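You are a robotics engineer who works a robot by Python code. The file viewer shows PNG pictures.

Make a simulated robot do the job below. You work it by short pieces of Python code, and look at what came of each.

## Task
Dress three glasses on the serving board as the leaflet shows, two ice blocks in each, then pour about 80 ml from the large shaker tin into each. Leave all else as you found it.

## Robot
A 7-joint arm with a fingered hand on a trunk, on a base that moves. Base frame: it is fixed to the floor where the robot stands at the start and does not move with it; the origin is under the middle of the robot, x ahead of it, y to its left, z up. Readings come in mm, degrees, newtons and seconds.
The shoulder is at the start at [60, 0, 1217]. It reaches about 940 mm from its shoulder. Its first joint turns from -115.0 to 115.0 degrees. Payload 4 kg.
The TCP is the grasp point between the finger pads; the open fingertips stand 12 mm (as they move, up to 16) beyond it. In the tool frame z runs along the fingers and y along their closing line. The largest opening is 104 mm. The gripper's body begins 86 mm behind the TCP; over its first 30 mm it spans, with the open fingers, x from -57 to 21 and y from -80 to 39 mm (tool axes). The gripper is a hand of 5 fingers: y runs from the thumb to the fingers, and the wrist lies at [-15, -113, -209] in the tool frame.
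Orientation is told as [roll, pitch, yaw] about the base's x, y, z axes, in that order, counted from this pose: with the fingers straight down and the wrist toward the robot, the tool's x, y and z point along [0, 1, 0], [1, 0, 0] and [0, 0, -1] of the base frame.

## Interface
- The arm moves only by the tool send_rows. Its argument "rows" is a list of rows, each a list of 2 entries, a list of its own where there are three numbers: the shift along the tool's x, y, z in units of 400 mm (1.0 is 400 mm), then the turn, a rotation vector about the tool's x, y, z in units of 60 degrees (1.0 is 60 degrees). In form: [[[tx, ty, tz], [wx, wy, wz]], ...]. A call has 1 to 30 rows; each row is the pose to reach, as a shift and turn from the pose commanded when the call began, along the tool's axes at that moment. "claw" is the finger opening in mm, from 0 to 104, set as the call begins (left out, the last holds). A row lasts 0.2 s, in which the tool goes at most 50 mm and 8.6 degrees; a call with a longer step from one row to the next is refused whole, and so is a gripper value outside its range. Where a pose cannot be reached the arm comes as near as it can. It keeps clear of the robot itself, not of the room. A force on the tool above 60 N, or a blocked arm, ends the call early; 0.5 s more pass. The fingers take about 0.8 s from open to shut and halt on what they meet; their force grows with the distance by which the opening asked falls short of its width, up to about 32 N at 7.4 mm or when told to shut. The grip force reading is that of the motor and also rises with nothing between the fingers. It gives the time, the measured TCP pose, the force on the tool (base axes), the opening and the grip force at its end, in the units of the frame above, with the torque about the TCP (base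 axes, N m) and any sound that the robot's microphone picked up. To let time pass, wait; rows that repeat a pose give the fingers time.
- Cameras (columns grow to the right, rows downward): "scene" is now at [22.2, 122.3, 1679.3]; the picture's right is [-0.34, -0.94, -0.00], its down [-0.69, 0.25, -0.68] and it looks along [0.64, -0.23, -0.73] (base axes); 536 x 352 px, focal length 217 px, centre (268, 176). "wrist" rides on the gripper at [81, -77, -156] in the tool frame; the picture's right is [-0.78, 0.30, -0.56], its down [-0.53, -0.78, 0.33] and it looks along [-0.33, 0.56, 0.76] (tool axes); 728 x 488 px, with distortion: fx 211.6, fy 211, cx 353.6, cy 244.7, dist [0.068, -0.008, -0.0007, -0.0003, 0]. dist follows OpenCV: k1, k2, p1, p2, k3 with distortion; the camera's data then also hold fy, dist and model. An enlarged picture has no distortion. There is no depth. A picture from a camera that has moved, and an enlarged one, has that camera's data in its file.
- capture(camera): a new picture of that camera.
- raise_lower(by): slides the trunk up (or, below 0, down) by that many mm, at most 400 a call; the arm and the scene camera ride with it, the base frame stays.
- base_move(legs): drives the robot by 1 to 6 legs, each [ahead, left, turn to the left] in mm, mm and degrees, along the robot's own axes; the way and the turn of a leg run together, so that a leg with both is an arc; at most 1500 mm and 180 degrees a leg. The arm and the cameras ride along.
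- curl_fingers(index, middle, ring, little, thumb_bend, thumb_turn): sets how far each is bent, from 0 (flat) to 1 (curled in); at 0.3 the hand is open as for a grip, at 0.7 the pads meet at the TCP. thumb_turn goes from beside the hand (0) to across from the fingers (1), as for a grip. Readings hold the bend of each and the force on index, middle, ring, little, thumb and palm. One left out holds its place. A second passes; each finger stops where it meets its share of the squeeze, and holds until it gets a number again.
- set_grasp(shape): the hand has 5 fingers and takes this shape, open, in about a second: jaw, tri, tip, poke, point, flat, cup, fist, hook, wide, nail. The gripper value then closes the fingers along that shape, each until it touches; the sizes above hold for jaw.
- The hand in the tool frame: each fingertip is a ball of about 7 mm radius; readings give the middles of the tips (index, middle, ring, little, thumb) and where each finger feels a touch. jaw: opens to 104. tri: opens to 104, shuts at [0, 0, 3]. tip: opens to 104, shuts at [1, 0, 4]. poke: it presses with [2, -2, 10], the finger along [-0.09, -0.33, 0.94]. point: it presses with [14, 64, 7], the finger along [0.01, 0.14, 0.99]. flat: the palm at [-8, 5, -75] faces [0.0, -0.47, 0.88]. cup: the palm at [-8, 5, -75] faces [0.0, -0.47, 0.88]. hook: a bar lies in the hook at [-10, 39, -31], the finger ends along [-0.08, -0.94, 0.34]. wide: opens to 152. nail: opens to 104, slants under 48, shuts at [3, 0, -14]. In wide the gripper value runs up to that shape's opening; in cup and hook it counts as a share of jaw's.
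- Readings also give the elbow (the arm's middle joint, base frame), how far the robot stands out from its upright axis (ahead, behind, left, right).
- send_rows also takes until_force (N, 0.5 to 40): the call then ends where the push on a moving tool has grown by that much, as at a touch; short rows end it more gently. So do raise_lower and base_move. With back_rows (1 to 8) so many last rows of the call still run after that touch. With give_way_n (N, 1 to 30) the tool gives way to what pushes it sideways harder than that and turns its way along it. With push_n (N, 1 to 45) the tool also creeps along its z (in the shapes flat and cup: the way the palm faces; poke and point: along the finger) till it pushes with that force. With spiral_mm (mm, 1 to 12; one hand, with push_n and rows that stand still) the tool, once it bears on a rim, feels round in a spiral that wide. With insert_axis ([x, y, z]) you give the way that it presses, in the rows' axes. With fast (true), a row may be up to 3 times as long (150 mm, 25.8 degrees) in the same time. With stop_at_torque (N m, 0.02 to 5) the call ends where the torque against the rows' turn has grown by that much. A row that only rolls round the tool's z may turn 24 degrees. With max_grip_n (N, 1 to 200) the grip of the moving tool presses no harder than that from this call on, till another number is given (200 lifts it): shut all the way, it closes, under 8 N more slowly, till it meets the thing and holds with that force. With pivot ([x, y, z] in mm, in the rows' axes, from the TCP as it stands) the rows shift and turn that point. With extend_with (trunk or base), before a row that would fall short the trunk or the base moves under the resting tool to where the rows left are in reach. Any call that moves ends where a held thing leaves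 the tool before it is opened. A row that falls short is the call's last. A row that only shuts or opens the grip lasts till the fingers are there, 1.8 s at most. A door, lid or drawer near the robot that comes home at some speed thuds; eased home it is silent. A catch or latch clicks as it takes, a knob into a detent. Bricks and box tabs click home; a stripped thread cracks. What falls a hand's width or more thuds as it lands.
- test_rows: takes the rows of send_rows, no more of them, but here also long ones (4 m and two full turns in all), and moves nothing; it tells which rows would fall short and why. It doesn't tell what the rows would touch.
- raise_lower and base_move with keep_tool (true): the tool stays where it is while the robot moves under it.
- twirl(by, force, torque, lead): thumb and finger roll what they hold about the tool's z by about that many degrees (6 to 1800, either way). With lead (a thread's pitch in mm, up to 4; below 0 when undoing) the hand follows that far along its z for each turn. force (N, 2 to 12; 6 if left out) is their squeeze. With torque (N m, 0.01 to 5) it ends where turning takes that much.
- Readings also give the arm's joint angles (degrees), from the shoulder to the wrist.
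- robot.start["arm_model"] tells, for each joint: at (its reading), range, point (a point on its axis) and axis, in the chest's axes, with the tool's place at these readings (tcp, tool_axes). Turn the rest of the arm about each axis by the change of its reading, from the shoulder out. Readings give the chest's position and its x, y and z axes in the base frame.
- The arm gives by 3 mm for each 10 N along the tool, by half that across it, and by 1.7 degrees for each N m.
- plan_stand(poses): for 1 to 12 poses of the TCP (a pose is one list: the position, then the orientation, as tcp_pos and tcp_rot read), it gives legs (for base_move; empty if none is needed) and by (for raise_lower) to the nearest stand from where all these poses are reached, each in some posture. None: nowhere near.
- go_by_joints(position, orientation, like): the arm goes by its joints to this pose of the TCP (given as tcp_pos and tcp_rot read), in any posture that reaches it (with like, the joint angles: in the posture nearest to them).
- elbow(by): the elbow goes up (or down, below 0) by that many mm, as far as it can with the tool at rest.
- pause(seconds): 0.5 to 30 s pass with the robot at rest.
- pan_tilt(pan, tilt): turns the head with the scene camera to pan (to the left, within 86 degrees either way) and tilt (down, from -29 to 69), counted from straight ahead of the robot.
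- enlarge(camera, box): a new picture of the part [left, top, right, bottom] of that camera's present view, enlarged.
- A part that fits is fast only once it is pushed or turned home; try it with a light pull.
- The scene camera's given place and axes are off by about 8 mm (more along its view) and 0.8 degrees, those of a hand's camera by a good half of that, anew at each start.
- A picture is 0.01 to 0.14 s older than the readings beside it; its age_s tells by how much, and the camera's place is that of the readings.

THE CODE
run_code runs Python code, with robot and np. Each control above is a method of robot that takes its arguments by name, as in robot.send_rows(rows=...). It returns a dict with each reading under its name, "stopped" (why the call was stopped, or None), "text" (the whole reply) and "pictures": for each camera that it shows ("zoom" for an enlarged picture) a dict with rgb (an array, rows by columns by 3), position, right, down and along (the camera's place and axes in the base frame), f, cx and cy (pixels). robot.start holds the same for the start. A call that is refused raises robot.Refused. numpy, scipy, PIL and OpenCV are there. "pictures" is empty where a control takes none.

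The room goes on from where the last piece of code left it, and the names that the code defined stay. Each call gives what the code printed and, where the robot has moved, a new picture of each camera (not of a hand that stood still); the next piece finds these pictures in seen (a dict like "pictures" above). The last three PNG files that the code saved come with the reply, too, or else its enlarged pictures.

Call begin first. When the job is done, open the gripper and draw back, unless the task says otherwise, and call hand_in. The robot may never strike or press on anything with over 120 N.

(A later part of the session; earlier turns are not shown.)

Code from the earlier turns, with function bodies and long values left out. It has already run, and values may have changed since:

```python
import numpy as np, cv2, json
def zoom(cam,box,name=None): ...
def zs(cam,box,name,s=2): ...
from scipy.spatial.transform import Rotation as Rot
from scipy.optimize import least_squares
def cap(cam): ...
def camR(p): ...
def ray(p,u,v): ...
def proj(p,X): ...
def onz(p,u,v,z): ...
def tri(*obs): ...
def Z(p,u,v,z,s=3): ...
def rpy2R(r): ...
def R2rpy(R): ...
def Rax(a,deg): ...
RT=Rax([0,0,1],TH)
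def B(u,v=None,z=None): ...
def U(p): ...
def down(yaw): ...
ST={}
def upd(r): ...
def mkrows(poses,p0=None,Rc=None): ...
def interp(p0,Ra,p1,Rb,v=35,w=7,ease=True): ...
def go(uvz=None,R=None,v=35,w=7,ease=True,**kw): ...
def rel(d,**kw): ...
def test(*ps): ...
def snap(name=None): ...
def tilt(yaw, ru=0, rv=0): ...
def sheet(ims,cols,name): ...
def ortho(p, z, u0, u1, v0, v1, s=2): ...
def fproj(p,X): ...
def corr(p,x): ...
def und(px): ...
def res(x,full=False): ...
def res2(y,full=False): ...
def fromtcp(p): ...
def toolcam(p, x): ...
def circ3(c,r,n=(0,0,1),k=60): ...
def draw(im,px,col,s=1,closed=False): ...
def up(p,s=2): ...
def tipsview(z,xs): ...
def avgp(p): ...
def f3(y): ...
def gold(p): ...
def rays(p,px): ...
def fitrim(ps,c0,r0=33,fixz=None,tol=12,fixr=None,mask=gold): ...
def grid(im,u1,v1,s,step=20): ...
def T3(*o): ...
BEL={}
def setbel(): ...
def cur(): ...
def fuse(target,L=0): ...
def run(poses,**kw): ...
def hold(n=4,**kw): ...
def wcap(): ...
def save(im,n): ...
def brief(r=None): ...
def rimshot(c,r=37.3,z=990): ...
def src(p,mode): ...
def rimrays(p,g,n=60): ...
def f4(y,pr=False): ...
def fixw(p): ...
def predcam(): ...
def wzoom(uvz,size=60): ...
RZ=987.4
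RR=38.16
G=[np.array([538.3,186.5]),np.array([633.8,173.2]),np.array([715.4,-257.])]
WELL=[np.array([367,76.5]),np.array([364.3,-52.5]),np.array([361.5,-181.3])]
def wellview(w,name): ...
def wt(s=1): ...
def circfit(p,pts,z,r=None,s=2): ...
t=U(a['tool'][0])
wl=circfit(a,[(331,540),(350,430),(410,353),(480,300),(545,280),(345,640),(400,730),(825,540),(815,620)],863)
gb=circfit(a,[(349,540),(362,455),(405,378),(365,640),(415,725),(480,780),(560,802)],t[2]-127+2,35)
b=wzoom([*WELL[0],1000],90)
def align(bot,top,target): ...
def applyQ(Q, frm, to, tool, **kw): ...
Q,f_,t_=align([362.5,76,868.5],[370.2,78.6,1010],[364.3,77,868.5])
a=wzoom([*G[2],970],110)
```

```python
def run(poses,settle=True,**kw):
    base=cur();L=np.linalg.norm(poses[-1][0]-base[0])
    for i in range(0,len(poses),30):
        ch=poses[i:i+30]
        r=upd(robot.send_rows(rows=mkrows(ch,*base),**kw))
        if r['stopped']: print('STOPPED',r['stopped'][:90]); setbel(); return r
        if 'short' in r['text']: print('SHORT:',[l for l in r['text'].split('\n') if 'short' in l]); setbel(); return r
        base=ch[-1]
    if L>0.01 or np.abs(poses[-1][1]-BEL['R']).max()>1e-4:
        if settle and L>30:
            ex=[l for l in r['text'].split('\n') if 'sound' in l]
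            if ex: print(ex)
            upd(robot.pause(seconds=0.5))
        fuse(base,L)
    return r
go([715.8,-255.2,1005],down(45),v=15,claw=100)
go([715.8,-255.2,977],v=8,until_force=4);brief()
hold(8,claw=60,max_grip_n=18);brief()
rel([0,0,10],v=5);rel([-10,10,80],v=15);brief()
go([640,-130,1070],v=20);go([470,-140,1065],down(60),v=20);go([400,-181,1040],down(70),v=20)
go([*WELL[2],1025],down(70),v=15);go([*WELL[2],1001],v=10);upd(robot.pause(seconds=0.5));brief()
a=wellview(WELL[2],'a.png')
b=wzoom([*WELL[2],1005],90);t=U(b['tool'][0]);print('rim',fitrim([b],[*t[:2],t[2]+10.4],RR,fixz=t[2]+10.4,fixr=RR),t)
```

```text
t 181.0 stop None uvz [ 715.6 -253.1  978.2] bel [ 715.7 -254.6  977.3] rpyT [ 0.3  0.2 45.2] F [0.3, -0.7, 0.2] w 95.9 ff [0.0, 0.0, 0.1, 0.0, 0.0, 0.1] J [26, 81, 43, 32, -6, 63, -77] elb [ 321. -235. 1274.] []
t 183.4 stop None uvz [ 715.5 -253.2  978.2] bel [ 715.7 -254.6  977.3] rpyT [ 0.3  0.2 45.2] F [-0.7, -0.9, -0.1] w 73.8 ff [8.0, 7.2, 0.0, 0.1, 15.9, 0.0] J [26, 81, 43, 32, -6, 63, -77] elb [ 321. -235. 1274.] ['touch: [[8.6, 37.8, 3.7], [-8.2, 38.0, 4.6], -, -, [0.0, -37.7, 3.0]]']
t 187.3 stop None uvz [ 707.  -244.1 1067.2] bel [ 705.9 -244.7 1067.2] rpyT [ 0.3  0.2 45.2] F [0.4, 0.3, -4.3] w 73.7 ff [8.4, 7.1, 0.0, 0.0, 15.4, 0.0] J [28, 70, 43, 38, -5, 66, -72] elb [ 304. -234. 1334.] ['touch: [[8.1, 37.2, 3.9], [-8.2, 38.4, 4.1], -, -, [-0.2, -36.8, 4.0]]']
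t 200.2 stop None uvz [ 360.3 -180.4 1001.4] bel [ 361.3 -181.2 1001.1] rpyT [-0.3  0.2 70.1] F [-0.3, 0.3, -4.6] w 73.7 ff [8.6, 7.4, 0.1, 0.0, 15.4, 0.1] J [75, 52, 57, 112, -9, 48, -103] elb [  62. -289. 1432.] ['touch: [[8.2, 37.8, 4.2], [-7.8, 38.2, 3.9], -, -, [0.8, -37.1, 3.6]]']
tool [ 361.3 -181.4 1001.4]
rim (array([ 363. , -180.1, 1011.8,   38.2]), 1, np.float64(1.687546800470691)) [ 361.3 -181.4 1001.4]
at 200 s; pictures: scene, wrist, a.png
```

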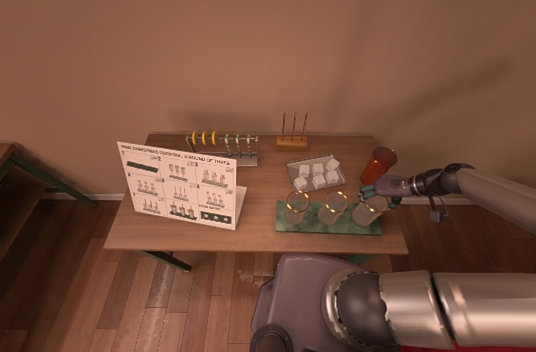

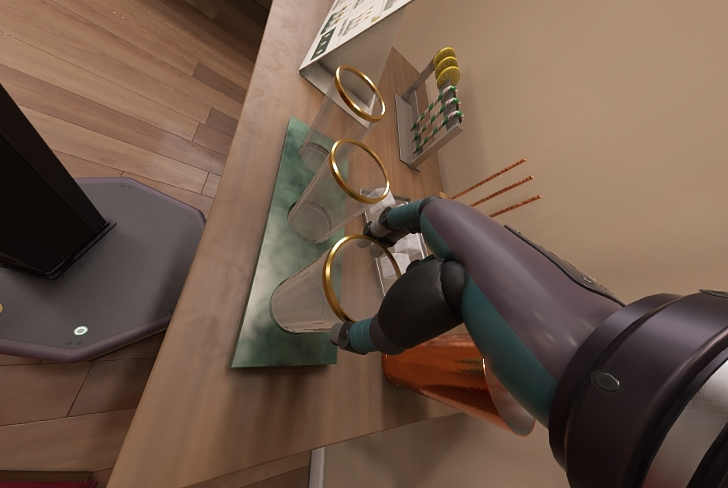

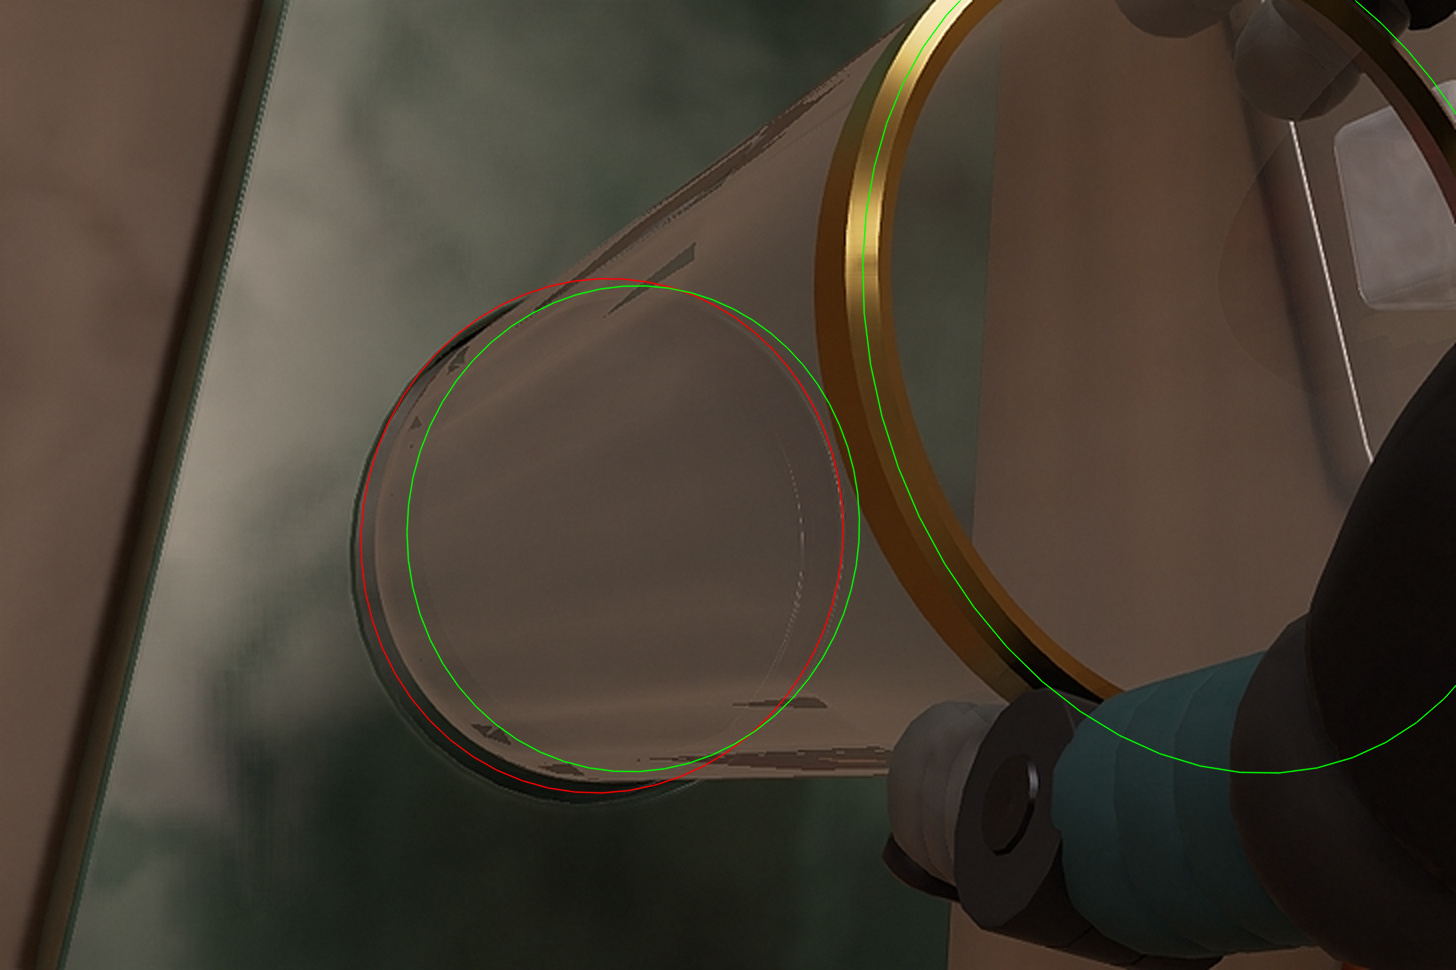

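```python
rel([0,0,-22],v=2.5,ease=False,until_force=2.5);brief()
if ST['tcp_pos'][2]<989.5:
    for i in range(5):
        f=wt();print(U(ST['tcp_pos']),U(f).round(2).tolist())
        if f[2]>-1.5:break
        rel([0,0,-0.8])
    hold(4,claw=82);hold(4,claw=96);setbel();rel([0,0,60],v=15);brief()
    a=wzoom([*WELL[2],930],120);print(fitrim([a],[*WELL[2],997],RR,fixr=RR),fitrim([a],[*WELL[2],997],RR,fixz=RZ+9.7));save(up(a),'a.png')
    go([400,-170,1080],down(60));go([520,-90,1080],down(30));go([560,-40,1000],down(20));brief()
    I1=wzoom([560,-30,880],170);save(up(I1),'b.png')
```

```text
STOPPED stopped in row 8: the force on the tool changed by as much as was asked; the commanded pos
t 202.2 stop stopped in row 8: the force on the tool changed by as much as was asked; the commanded pose now lies on the row's line, as far along as the tool got uvz [ 361.7 -181.5  988.2] bel [ 361.7 -181.5  988.2] rpyT [-0.3  0.1 70.1] F [0.4, 0.5, -4.2] w 73.6 ff [8.5, 7.5, 0.1, 0.0, 15.5, 0.0] J [74, 54, 55, 112, -10, 47, -104] elb [  67. -300. 1423.] ['touch: [[8.1, 37.3, 4.0], [-8.2, 38.0, 4.1], -, -, [0.5, -37.4, 3.6]]']
[ 361.7 -181.5  988.2] [-0.2, -0.09, -3.64]
[ 361.5 -182.5  988.5] [-0.8, -0.11, 0.6]
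t 210.0 stop None uvz [ 361.7 -182.1 1048.3] bel [ 361.8 -182.2 1048. ] rpyT [-0.3  0.2 70.1] F [0.3, 0.0, -0.5] w 96.2 ff [0.0, 0.1, 0.0, 0.0, 0.0, 0.1] J [78, 47, 62, 111, -6, 54, -102] elb [  50. -272. 1454.] []
(array([ 363.5, -180.8,  995.2,   38.2]), 1, np.float64(1.155465281862629)) (array([ 362.5, -181.3,  997.1,   37.7]), 1, np.float64(1.1437256213026497))
t 215.9 stop None uvz [559.3 -41.1 999.7] bel [559.8 -40.3 999.9] rpyT [ 0.2  0.1 20.1] F [-0.8, 0.8, -0.3] w 96.2 ff [0.0, 0.1, 0.0, 0.1, 0.0, 0.0] J [24, 42, 33, 109, 8, 4, -45] elb [ 242. -158. 1479.] []
at 216 s; pictures: scene, wrist, a.png, b.png
```

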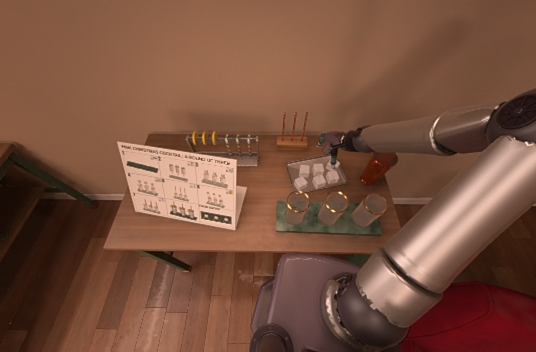

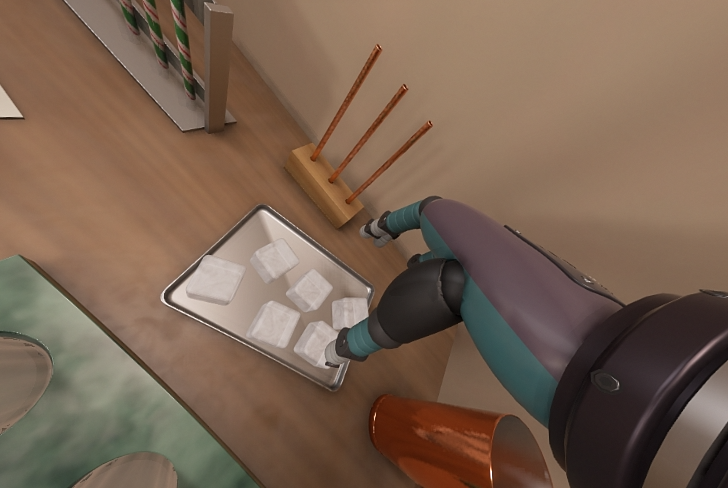

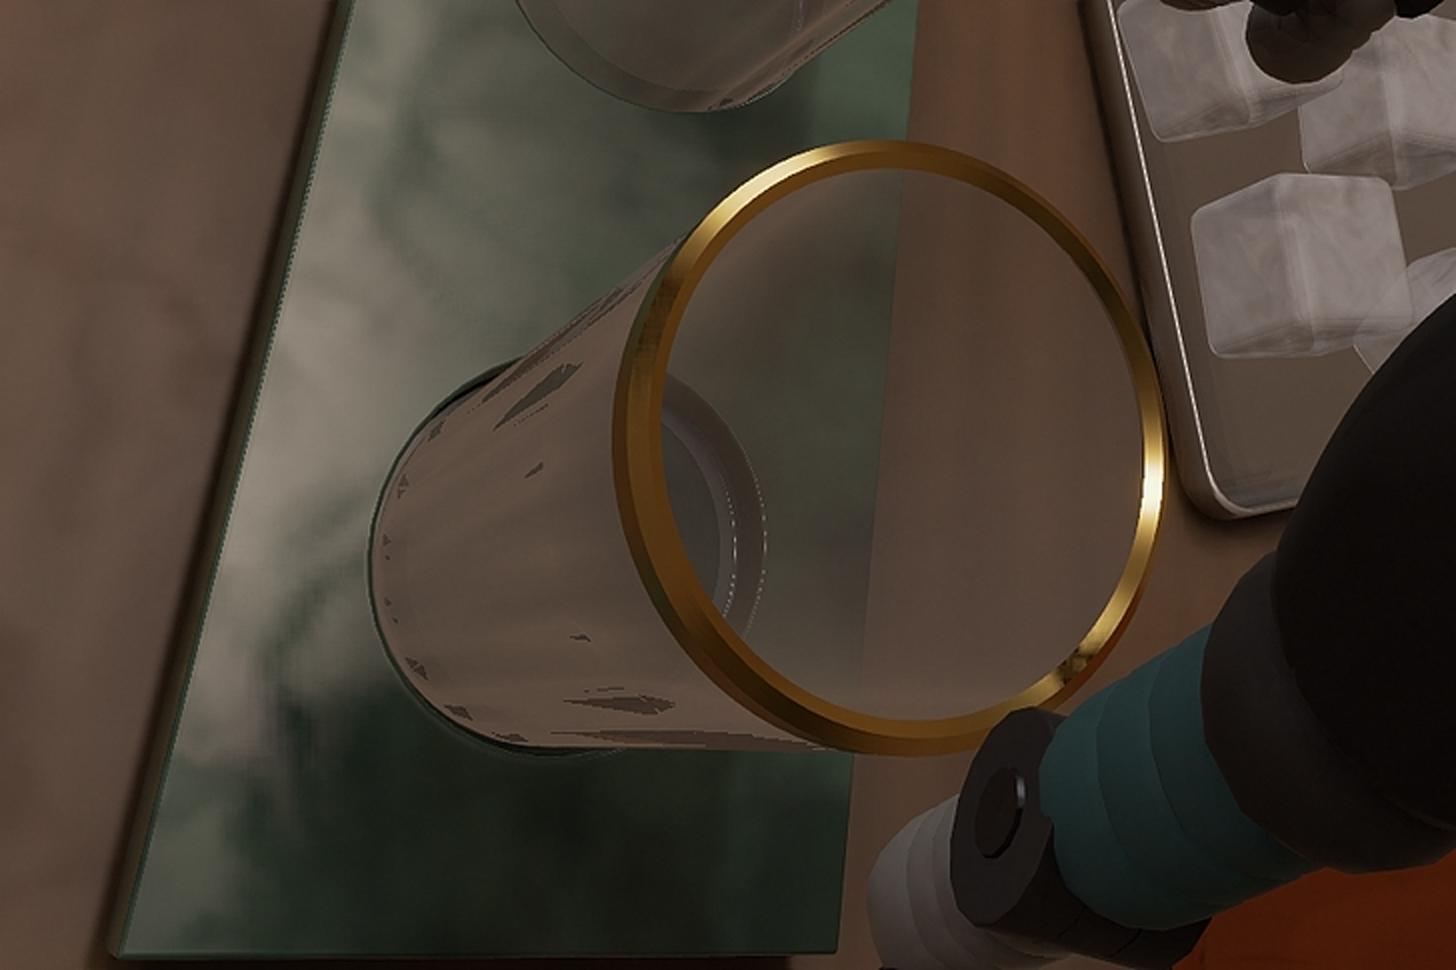

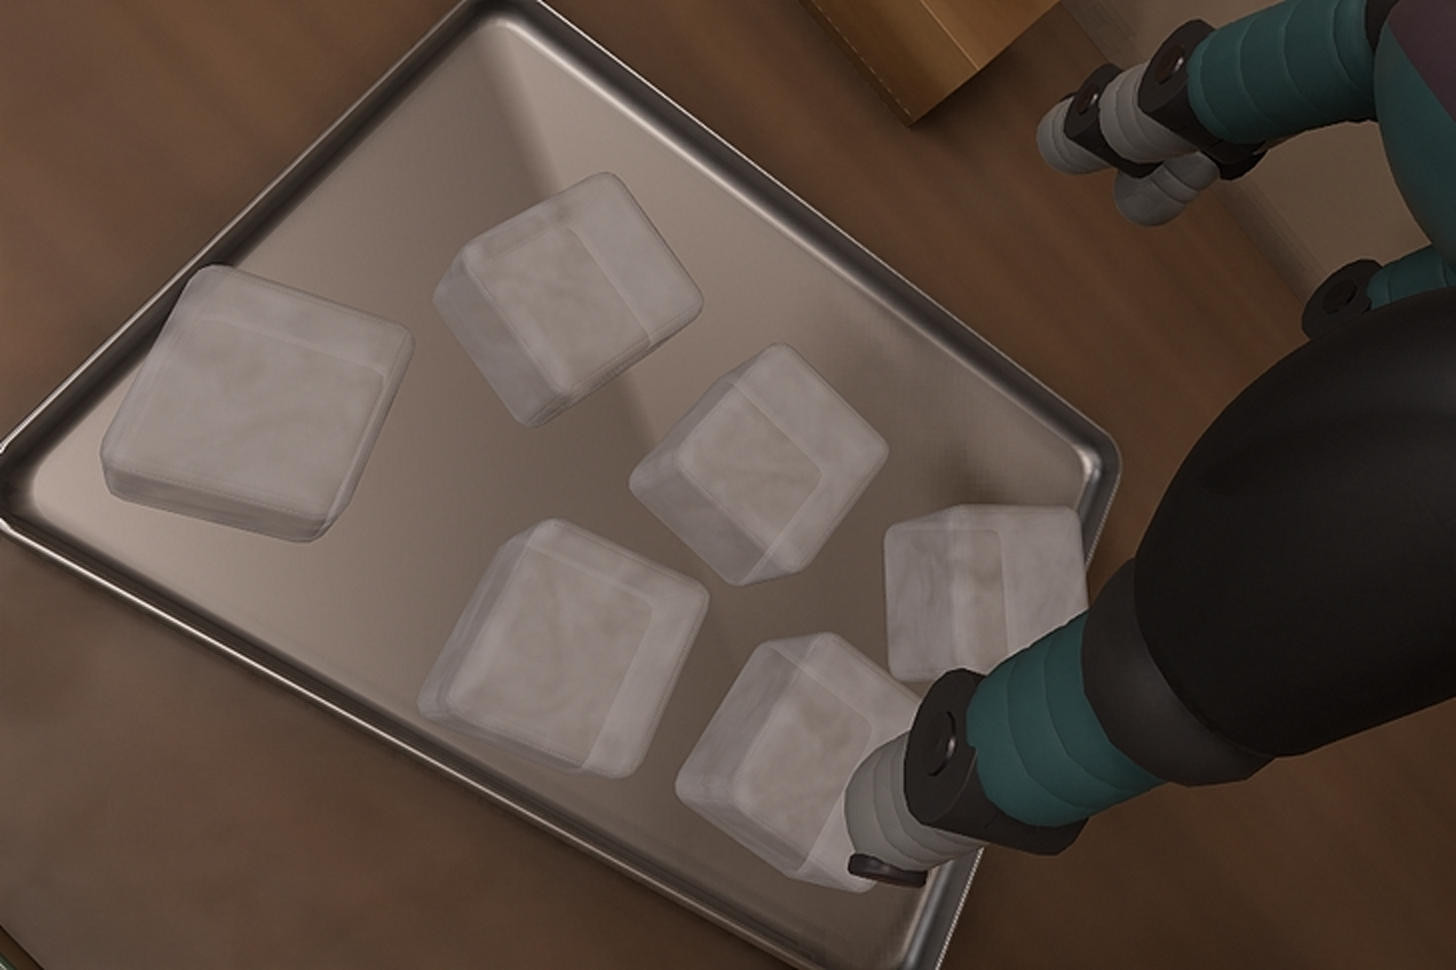

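```python
GL=[np.array([365.5,77.5]),np.array([366.0,-51.5]),np.array([362.8,-181.2])]
go([640,-40,1020],down(60));I2=wzoom([570,-30,880],170)
sheet([grid(ortho(p,888,480,680,-150,90,4)[0],680,90,4,10) for p in (I1,I2)],2,'a.png')
print(U(I1['position']),U(I2['position']))
```

```text
[ 459.7    8.8 1146.3] [ 529.4  -65.4 1165.2]
at 219 s; pictures: scene, wrist, a.png
```

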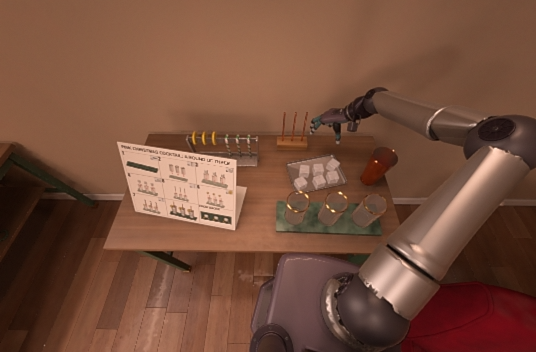

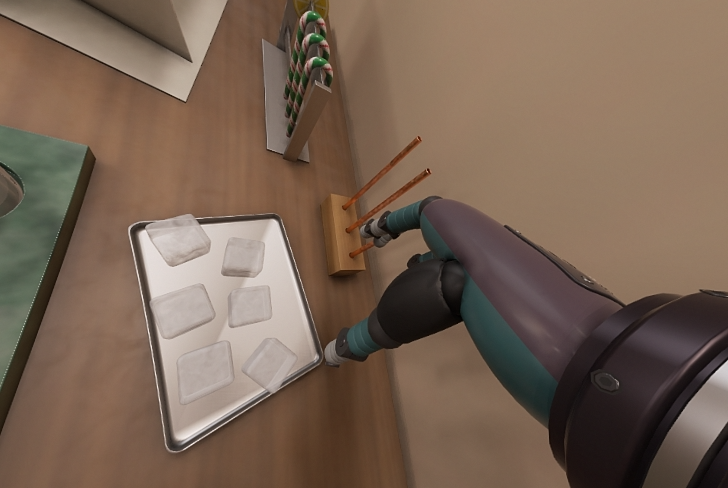

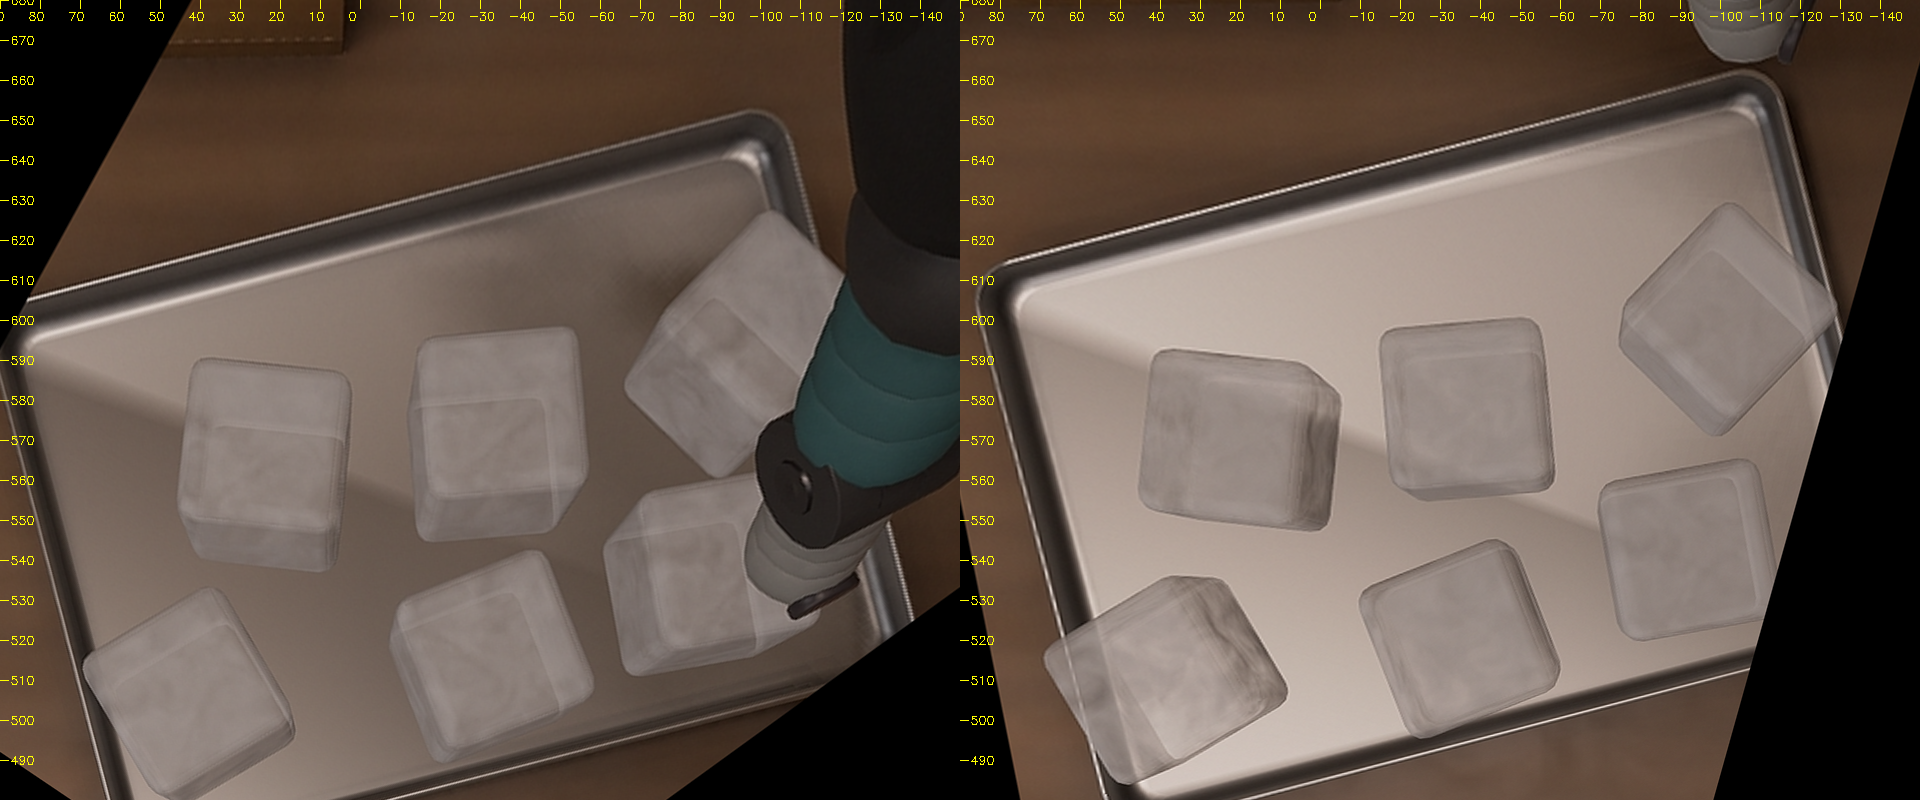

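```python
from scipy.optimize import minimize
from scipy.ndimage import map_coordinates
def sph(n=40):
    i=np.arange(n)+.5;ph=np.arccos(1-2*i/n);th=np.pi*(1+5**.5)*i;return np.c_[np.cos(th)*np.sin(ph),np.sin(th)*np.sin(ph),np.cos(ph)]
SP=sph(60)
def cubepts(c,yaw,a=40,r=3.5,R=None):
    h=a/2-r;C=np.array([[x,y,z] for x in(-h,h) for y in(-h,h) for z in(-h,h)]);P=(C[:,None]+r*SP[None]).reshape(-1,3)
    return B(P@(Rax([0,0,1],yaw) if R is None else R).T+np.array(c))
def hull(p,X): return cv2.convexHull(fproj(p,X).astype(np.float32))[:,0].astype(float)
def resamp(h,step=2):
    h2=np.r_[h,h[:1]];d=np.r_[0,np.cumsum(np.linalg.norm(np.diff(h2,axis=0),axis=1))];s=np.linspace(0,d[-1],200,endpoint=False)
    P=np.c_[np.interp(s,d,h2[:,0]),np.interp(s,d,h2[:,1])];T=np.roll(P,-1,0)-np.roll(P,1,0);N=np.c_[T[:,1],-T[:,0]];return P,N/np.linalg.norm(N,axis=1)[:,None]
def edgeimg(p,sg):
    lab=cv2.cvtColor(p['rgb'],cv2.COLOR_RGB2LAB).astype(np.float32);lab[...,1:]*=2.5;g=cv2.GaussianBlur(lab,(0,0),sg)
    return cv2.Sobel(g,cv2.CV_32F,1,0)/8*sg,cv2.Sobel(g,cv2.CV_32F,0,1)/8*sg
def escore(E,h):
    P,N=resamp(h);m=P.astype(np.float32);gx=cv2.remap(E[0],m[None,:,0],m[None,:,1],1)[0];gy=cv2.remap(E[1],m[None,:,0],m[None,:,1],1)[0]
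    g=np.linalg.norm(gx*N[:,:1]+gy*N[:,1:],axis=1);return np.mean(np.tanh(g/4))
def fitmodel(ps,model,x0,step,sgs=(3,1.2)):
    x=np.array(x0,float)
    for sg in sgs:
        E=[edgeimg(p,sg) for p in ps];f=lambda x:-np.mean([escore(e,hull(p,model(x))) for e,p in zip(E,ps)])
        o=minimize(f,x,method='Nelder-Mead',options=dict(initial_simplex=np.r_[[x],x+np.diag(step)*sg/2],xatol=.03,fatol=1e-4));x=o.x
    return x,-o.fun
ICE=[[508,43,29.4],[570,23.5,-5.5],[578,-36,4.7],[519,-35,21],[543,-92,9],[601,-102,46]]
for c in ICE:
    print(fitmodel([I1,I2],lambda x:cubepts(x[:3],x[3],x[4]),[c[0],c[1],867,c[2],40],[1,1,1,2,1]),[fitmodel([p],lambda x:cubepts([x[0],x[1],867],x[2]),c,[1,1,2])[0] for p in (I1,I2)])
go([540,20,1010],down(119.4),claw=56);go([508,43,935],v=15);brief()
def cubelook(c,name='a.png'):
    a=wzoom([c[0],c[1],880],75);x,sc=fitmodel([a],lambda x:cubepts([x[0],x[1],CZ],x[2]),c,[1,1,2]);im=up(a);draw(im,hull(a,cubepts([x[0],x[1],CZ],x[2])),(255,0,0),2,True);save(im,name)
    print('cube',x,round(sc,2),'tool',U(a['tool'][0]),'bel',U(cur()[0]));return x,a
CZ=867
x,a=cubelook(ICE[0]);print(fitmodel([a],lambda x:cubepts(x[:3],x[3]),[x[0],x[1],867,x[2]],[1,1,1,2]))
```

```text
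(array([508.4,  44.9, 863.6,  30.3,  40.6]), np.float64(0.8785133047229119)) [array([507.5,  44.2,  29.9]), array([510. ,  44.7,  30. ])]
(array([572.1,  25.5, 861.8,  -5.9,  41. ]), np.float64(0.7894432368812848)) [array([569.9,  25.1,  -5.8]), array([571.7,  25.2,  -5.3])]
(array([579.8, -36.1, 865.3,   4.6,  41.2]), np.float64(0.8647562959708012)) [array([578.2, -36.2,   5.6]), array([580. , -35.9,   4.5])]
(array([518.9, -34.4, 866.8,  20.2,  40.6]), np.float64(0.8568512923213341)) [array([518.4, -34.4,  20.7]), array([519.5, -34.1,  21.3])]
(array([541.1, -91.9, 867.6,  10. ,  38.8]), np.float64(0.7082164551882588)) [array([540.9, -93.4,  10.3]), array([541.9, -92.6,  10. ])]
(array([ 602.4, -102.9,  867.1,   46.3,   40. ]), np.float64(0.8418094121172106)) [array([ 602.2, -103.3,   45.5]), array([ 603.4, -102.4,   46.1])]
t 225.4 stop None uvz [507.4  40.7 934.9] bel [507.9  42.5 935. ] rpyT [  0.2   0.  119.2] F [1.0, -1.1, -0.5] w 54.8 ff [0.0, 0.0, 0.1, 0.0, 0.0, 0.0] J [22, 71, 52, 84, -20, 63, -109] elb [ 323. -207. 1336.] []
cube [507.9  43.8  30.8] 0.78 tool [507.6  41.5 934.9] bel [507.9  42.5 935. ]
(array([508.4,  43.4, 868.7,  30.6]), np.float64(0.828603313193689))
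at 225 s; pictures: scene, wrist, a.png
```

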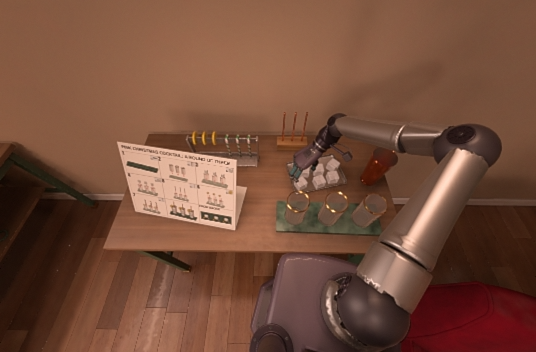

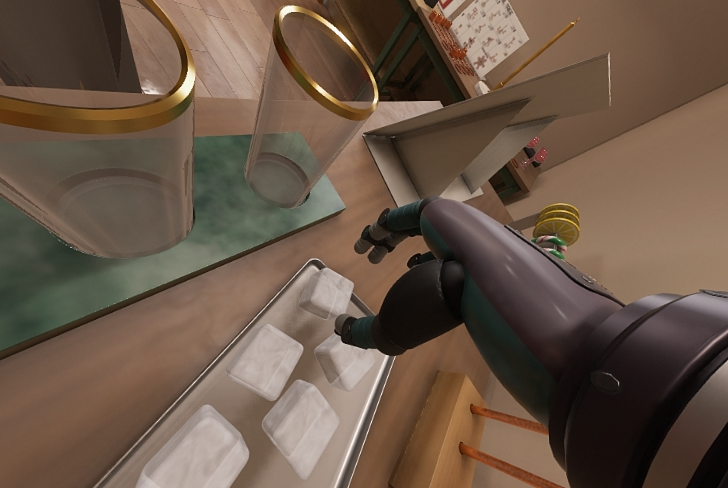

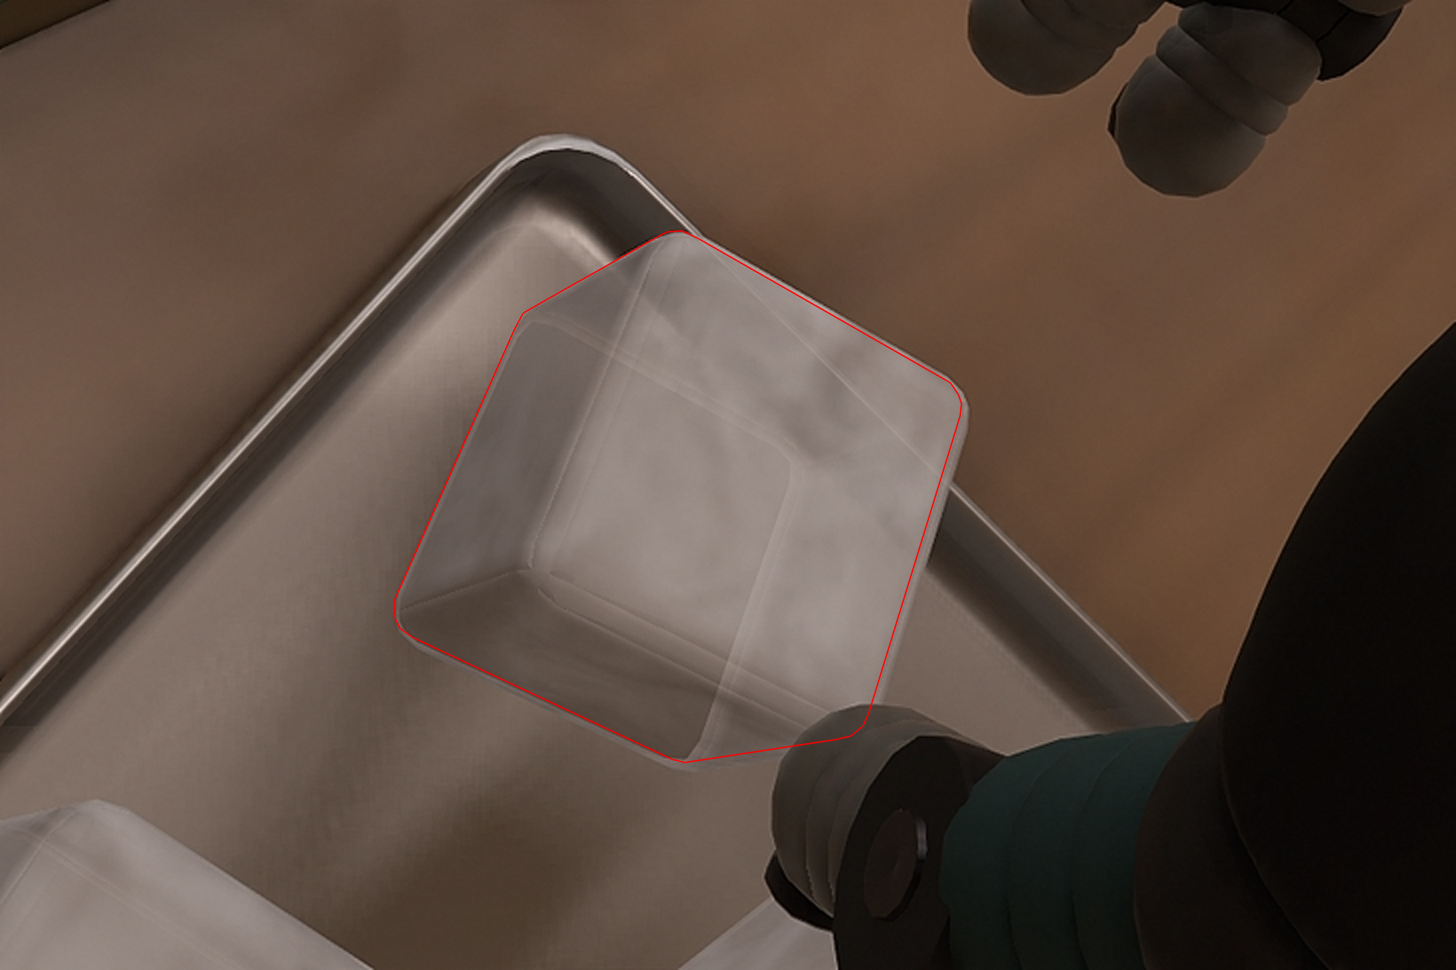

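```python
def cubepts(c,yaw,a=41,r=3.5,R=None):
    h=a/2-r;C=np.array([[x,y,z] for x in(-h,h) for y in(-h,h) for z in(-h,h)]);P=(C[:,None]+r*SP[None]).reshape(-1,3)
    return B(P@(Rax([0,0,1],yaw) if R is None else R).T+np.array(c))
CZ=866.5
def pickcube(x,a,hy,zt=882.5):
    d=np.array([x[0],x[1],zt])-U(a['tool'][0]);p=U(cur()[0])+d
    go([p[0],p[1],905],down(hy),v=12);r=go(p,v=6,until_force=3);brief()
    if r['stopped']: return False
    hold(8,claw=25,max_grip_n=8);brief()
    rel([0,0,8],v=4);rel([0,0,40],v=15);brief();return True
def inhand(name='a.png'):
    t,R=cur();a=wzoom(U(t+R@[0,0,10]),70);t,R=a['tool']
    m=lambda x:cubepts(U(t+R@x[:3]),0,R=RT.T@R@Rot.from_rotvec(np.radians(x[3:6])).as_matrix())
    x,sc=fitmodel([a],m,[0,0,16,0,0,0],[1,1,1,2,2,2]);im=up(a);draw(im,hull(a,m(x)),(255,0,0),2,True);draw(im,hull(a,m(np.array([0,0,16,0,0,0.]))),(0,255,0),2,True);save(im,name);print('in hand',x,round(sc,2));return x
pickcube([508.2,43.6],a,120.5);inhand()
```

```text
t 229.0 stop None uvz [508.5  43.9 882.3] bel [508.5  44.5 882.6] rpyT [  0.   -0.4 120.6] F [-0.2, 0.5, -0.3] w 54.8 ff [0.0, 0.0, 0.0, 0.1, 0.0, 0.0] J [20, 77, 49, 80, -22, 60, -112] elb [ 342. -202. 1298.] []
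t 231.1 stop None uvz [508.6  44.  882.3] bel [508.5  44.5 882.6] rpyT [  0.   -0.4 120.6] F [0.1, 0.0, 0.3] w 37.0 ff [3.8, 3.2, 0.0, 0.0, 7.3, 0.0] J [20, 77, 49, 80, -22, 60, -112] elb [ 342. -202. 1298.] ['touch: [[7.9, 20.8, 4.1], [-8.3, 21.3, 4.6], -, -, [-0.6, -20.8, 3.5]]']
t 233.8 stop None uvz [506.9  44.3 930. ] bel [508.1  44.5 930.3] rpyT [  0.   -0.4 120.6] F [1.0, -0.6, -0.8] w 37.0 ff [3.8, 3.2, 0.0, 0.0, 7.1, 0.0] J [21, 71, 52, 83, -20, 63, -110] elb [ 331. -207. 1330.] ['touch: [[8.4, 21.2, 3.6], [-8.6, 20.6, 4.0], -, -, [-0.3, -20.5, 3.0]]']
in hand [ 0.1 -0.5 16.7  1.   0.6 -0.4] 0.77
at 234 s; pictures: scene, wrist, a.png
```

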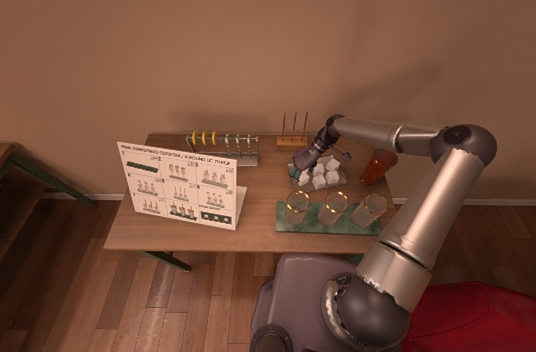

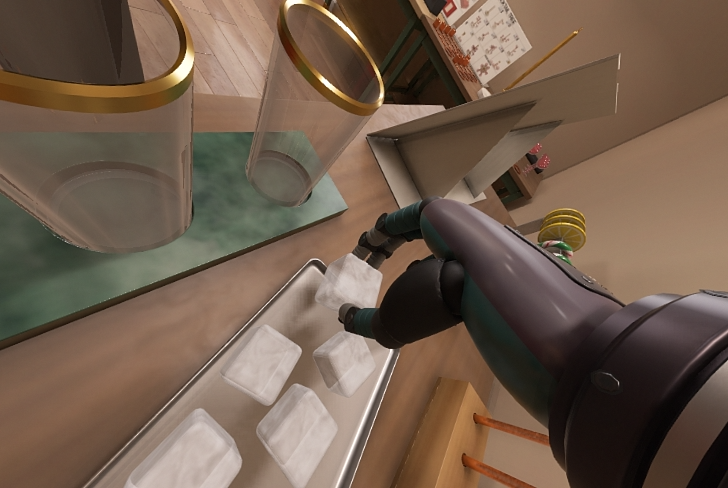

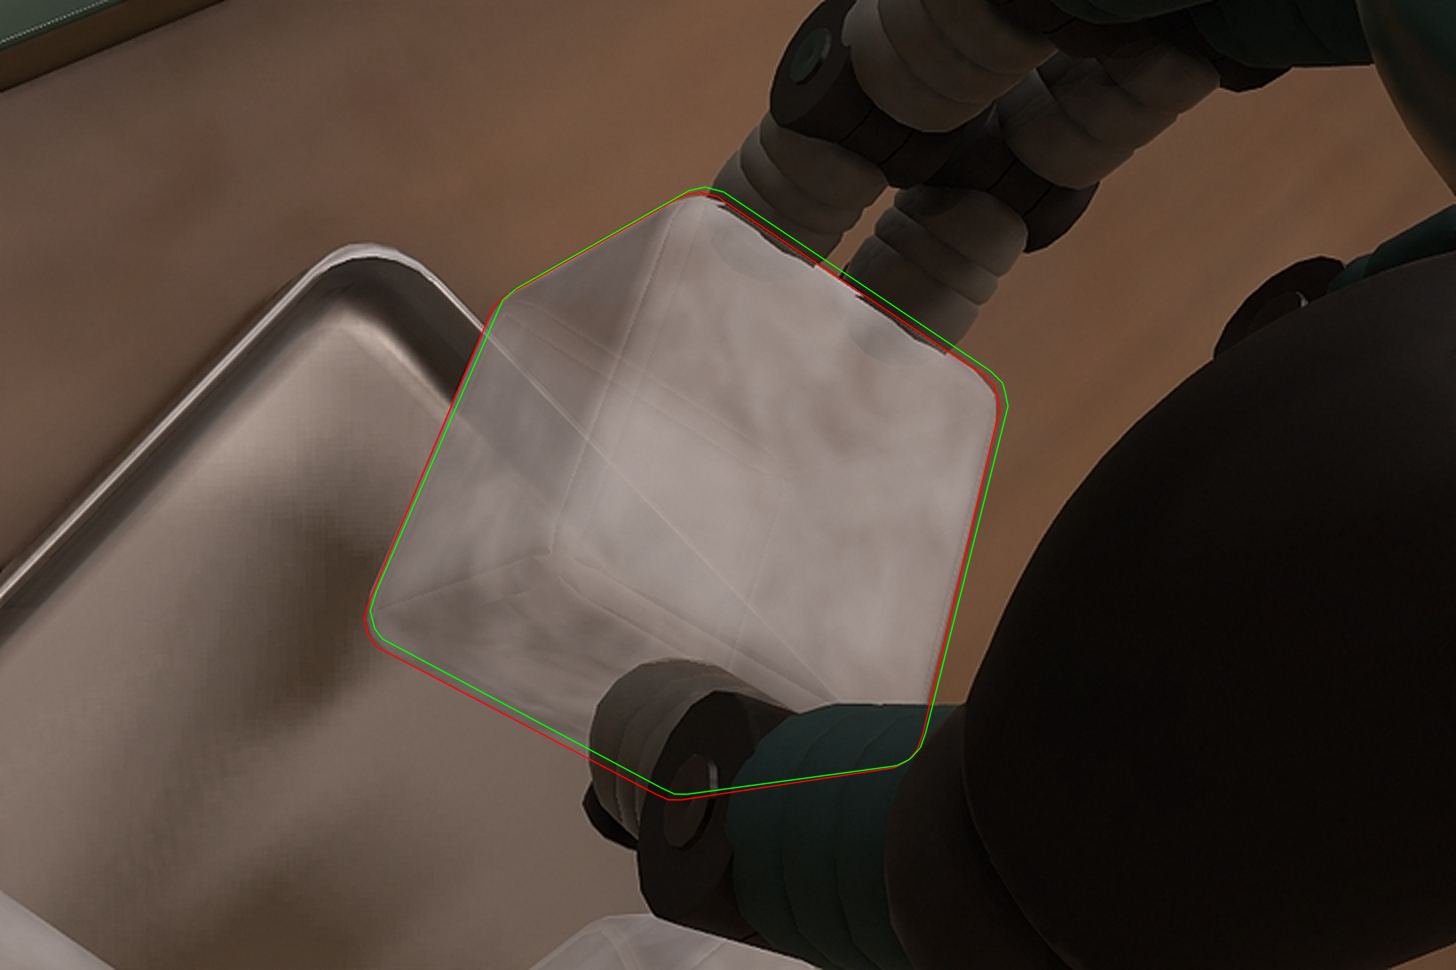

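```python
GZ=997.2
def rimlook(i,name=None,size=85):
    a=wzoom([*GL[i],GZ],size);x=fitrim([a],[*GL[i],GZ],RR,fixz=GZ,fixr=RR,tol=6)[0]
    if name:
        im=up(a);draw(im,fproj(a,B(circ3(x[:3],RR))),(0,0,255),2);save(im,name)
    print('rim',x[:2],'tool',U(a['tool'][0]),'bel',U(cur()[0]));return x[:2],a
go([508,44,1060],down(105),v=25);go([*GL[0],1060],down(89),v=25);brief()
g,a=rimlook(0,'a.png')
p=U(cur()[0])+np.r_[g+[-1.5,0.5],1011]-U(a['tool'][0])
go([p[0],p[1],1045],v=8);r=go(p,v=5,until_force=2);brief()
g,a=rimlook(0,'b.png')
```

```text
t 239.2 stop None uvz [ 366.3   77.  1058.9] bel [ 365.7   77.4 1059.8] rpyT [-0.   0.3 89.1] F [0.3, -0.1, -0.1] w 37.2 ff [3.5, 3.5, 0.1, 0.0, 6.9, 0.0] J [47, 39, 69, 125, 1, 36, -88] elb [ 167. -207. 1490.] ['touch: [[9.9, 19.7, 3.6], [-8.2, 20.9, 4.2], -, -, [-0.2, -20.7, 3.2]]']
rim [365.3  77.5] tool [ 365.6   77.  1059.1] bel [ 365.7   77.4 1059.8]
t 243.6 stop None uvz [ 363.5   77.8 1011.8] bel [ 363.8   78.3 1011.7] rpyT [-0.1  0.3 89.1] F [0.4, -1.1, -1.3] w 38.5 ff [3.7, 3.6, 0.0, 0.0, 7.2, 0.0] J [41, 45, 61, 126, -3, 29, -89] elb [ 201. -219. 1466.] ['touch: [[9.0, 21.3, 4.3], [-9.4, 20.8, 3.0], -, -, [1.5, -21.6, 2.7]]']
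rim [365.4  77.1] tool [ 363.9   77.4 1011.8] bel [ 363.8   78.3 1011.7]
at 244 s; pictures: scene, wrist, a.png, b.png
```

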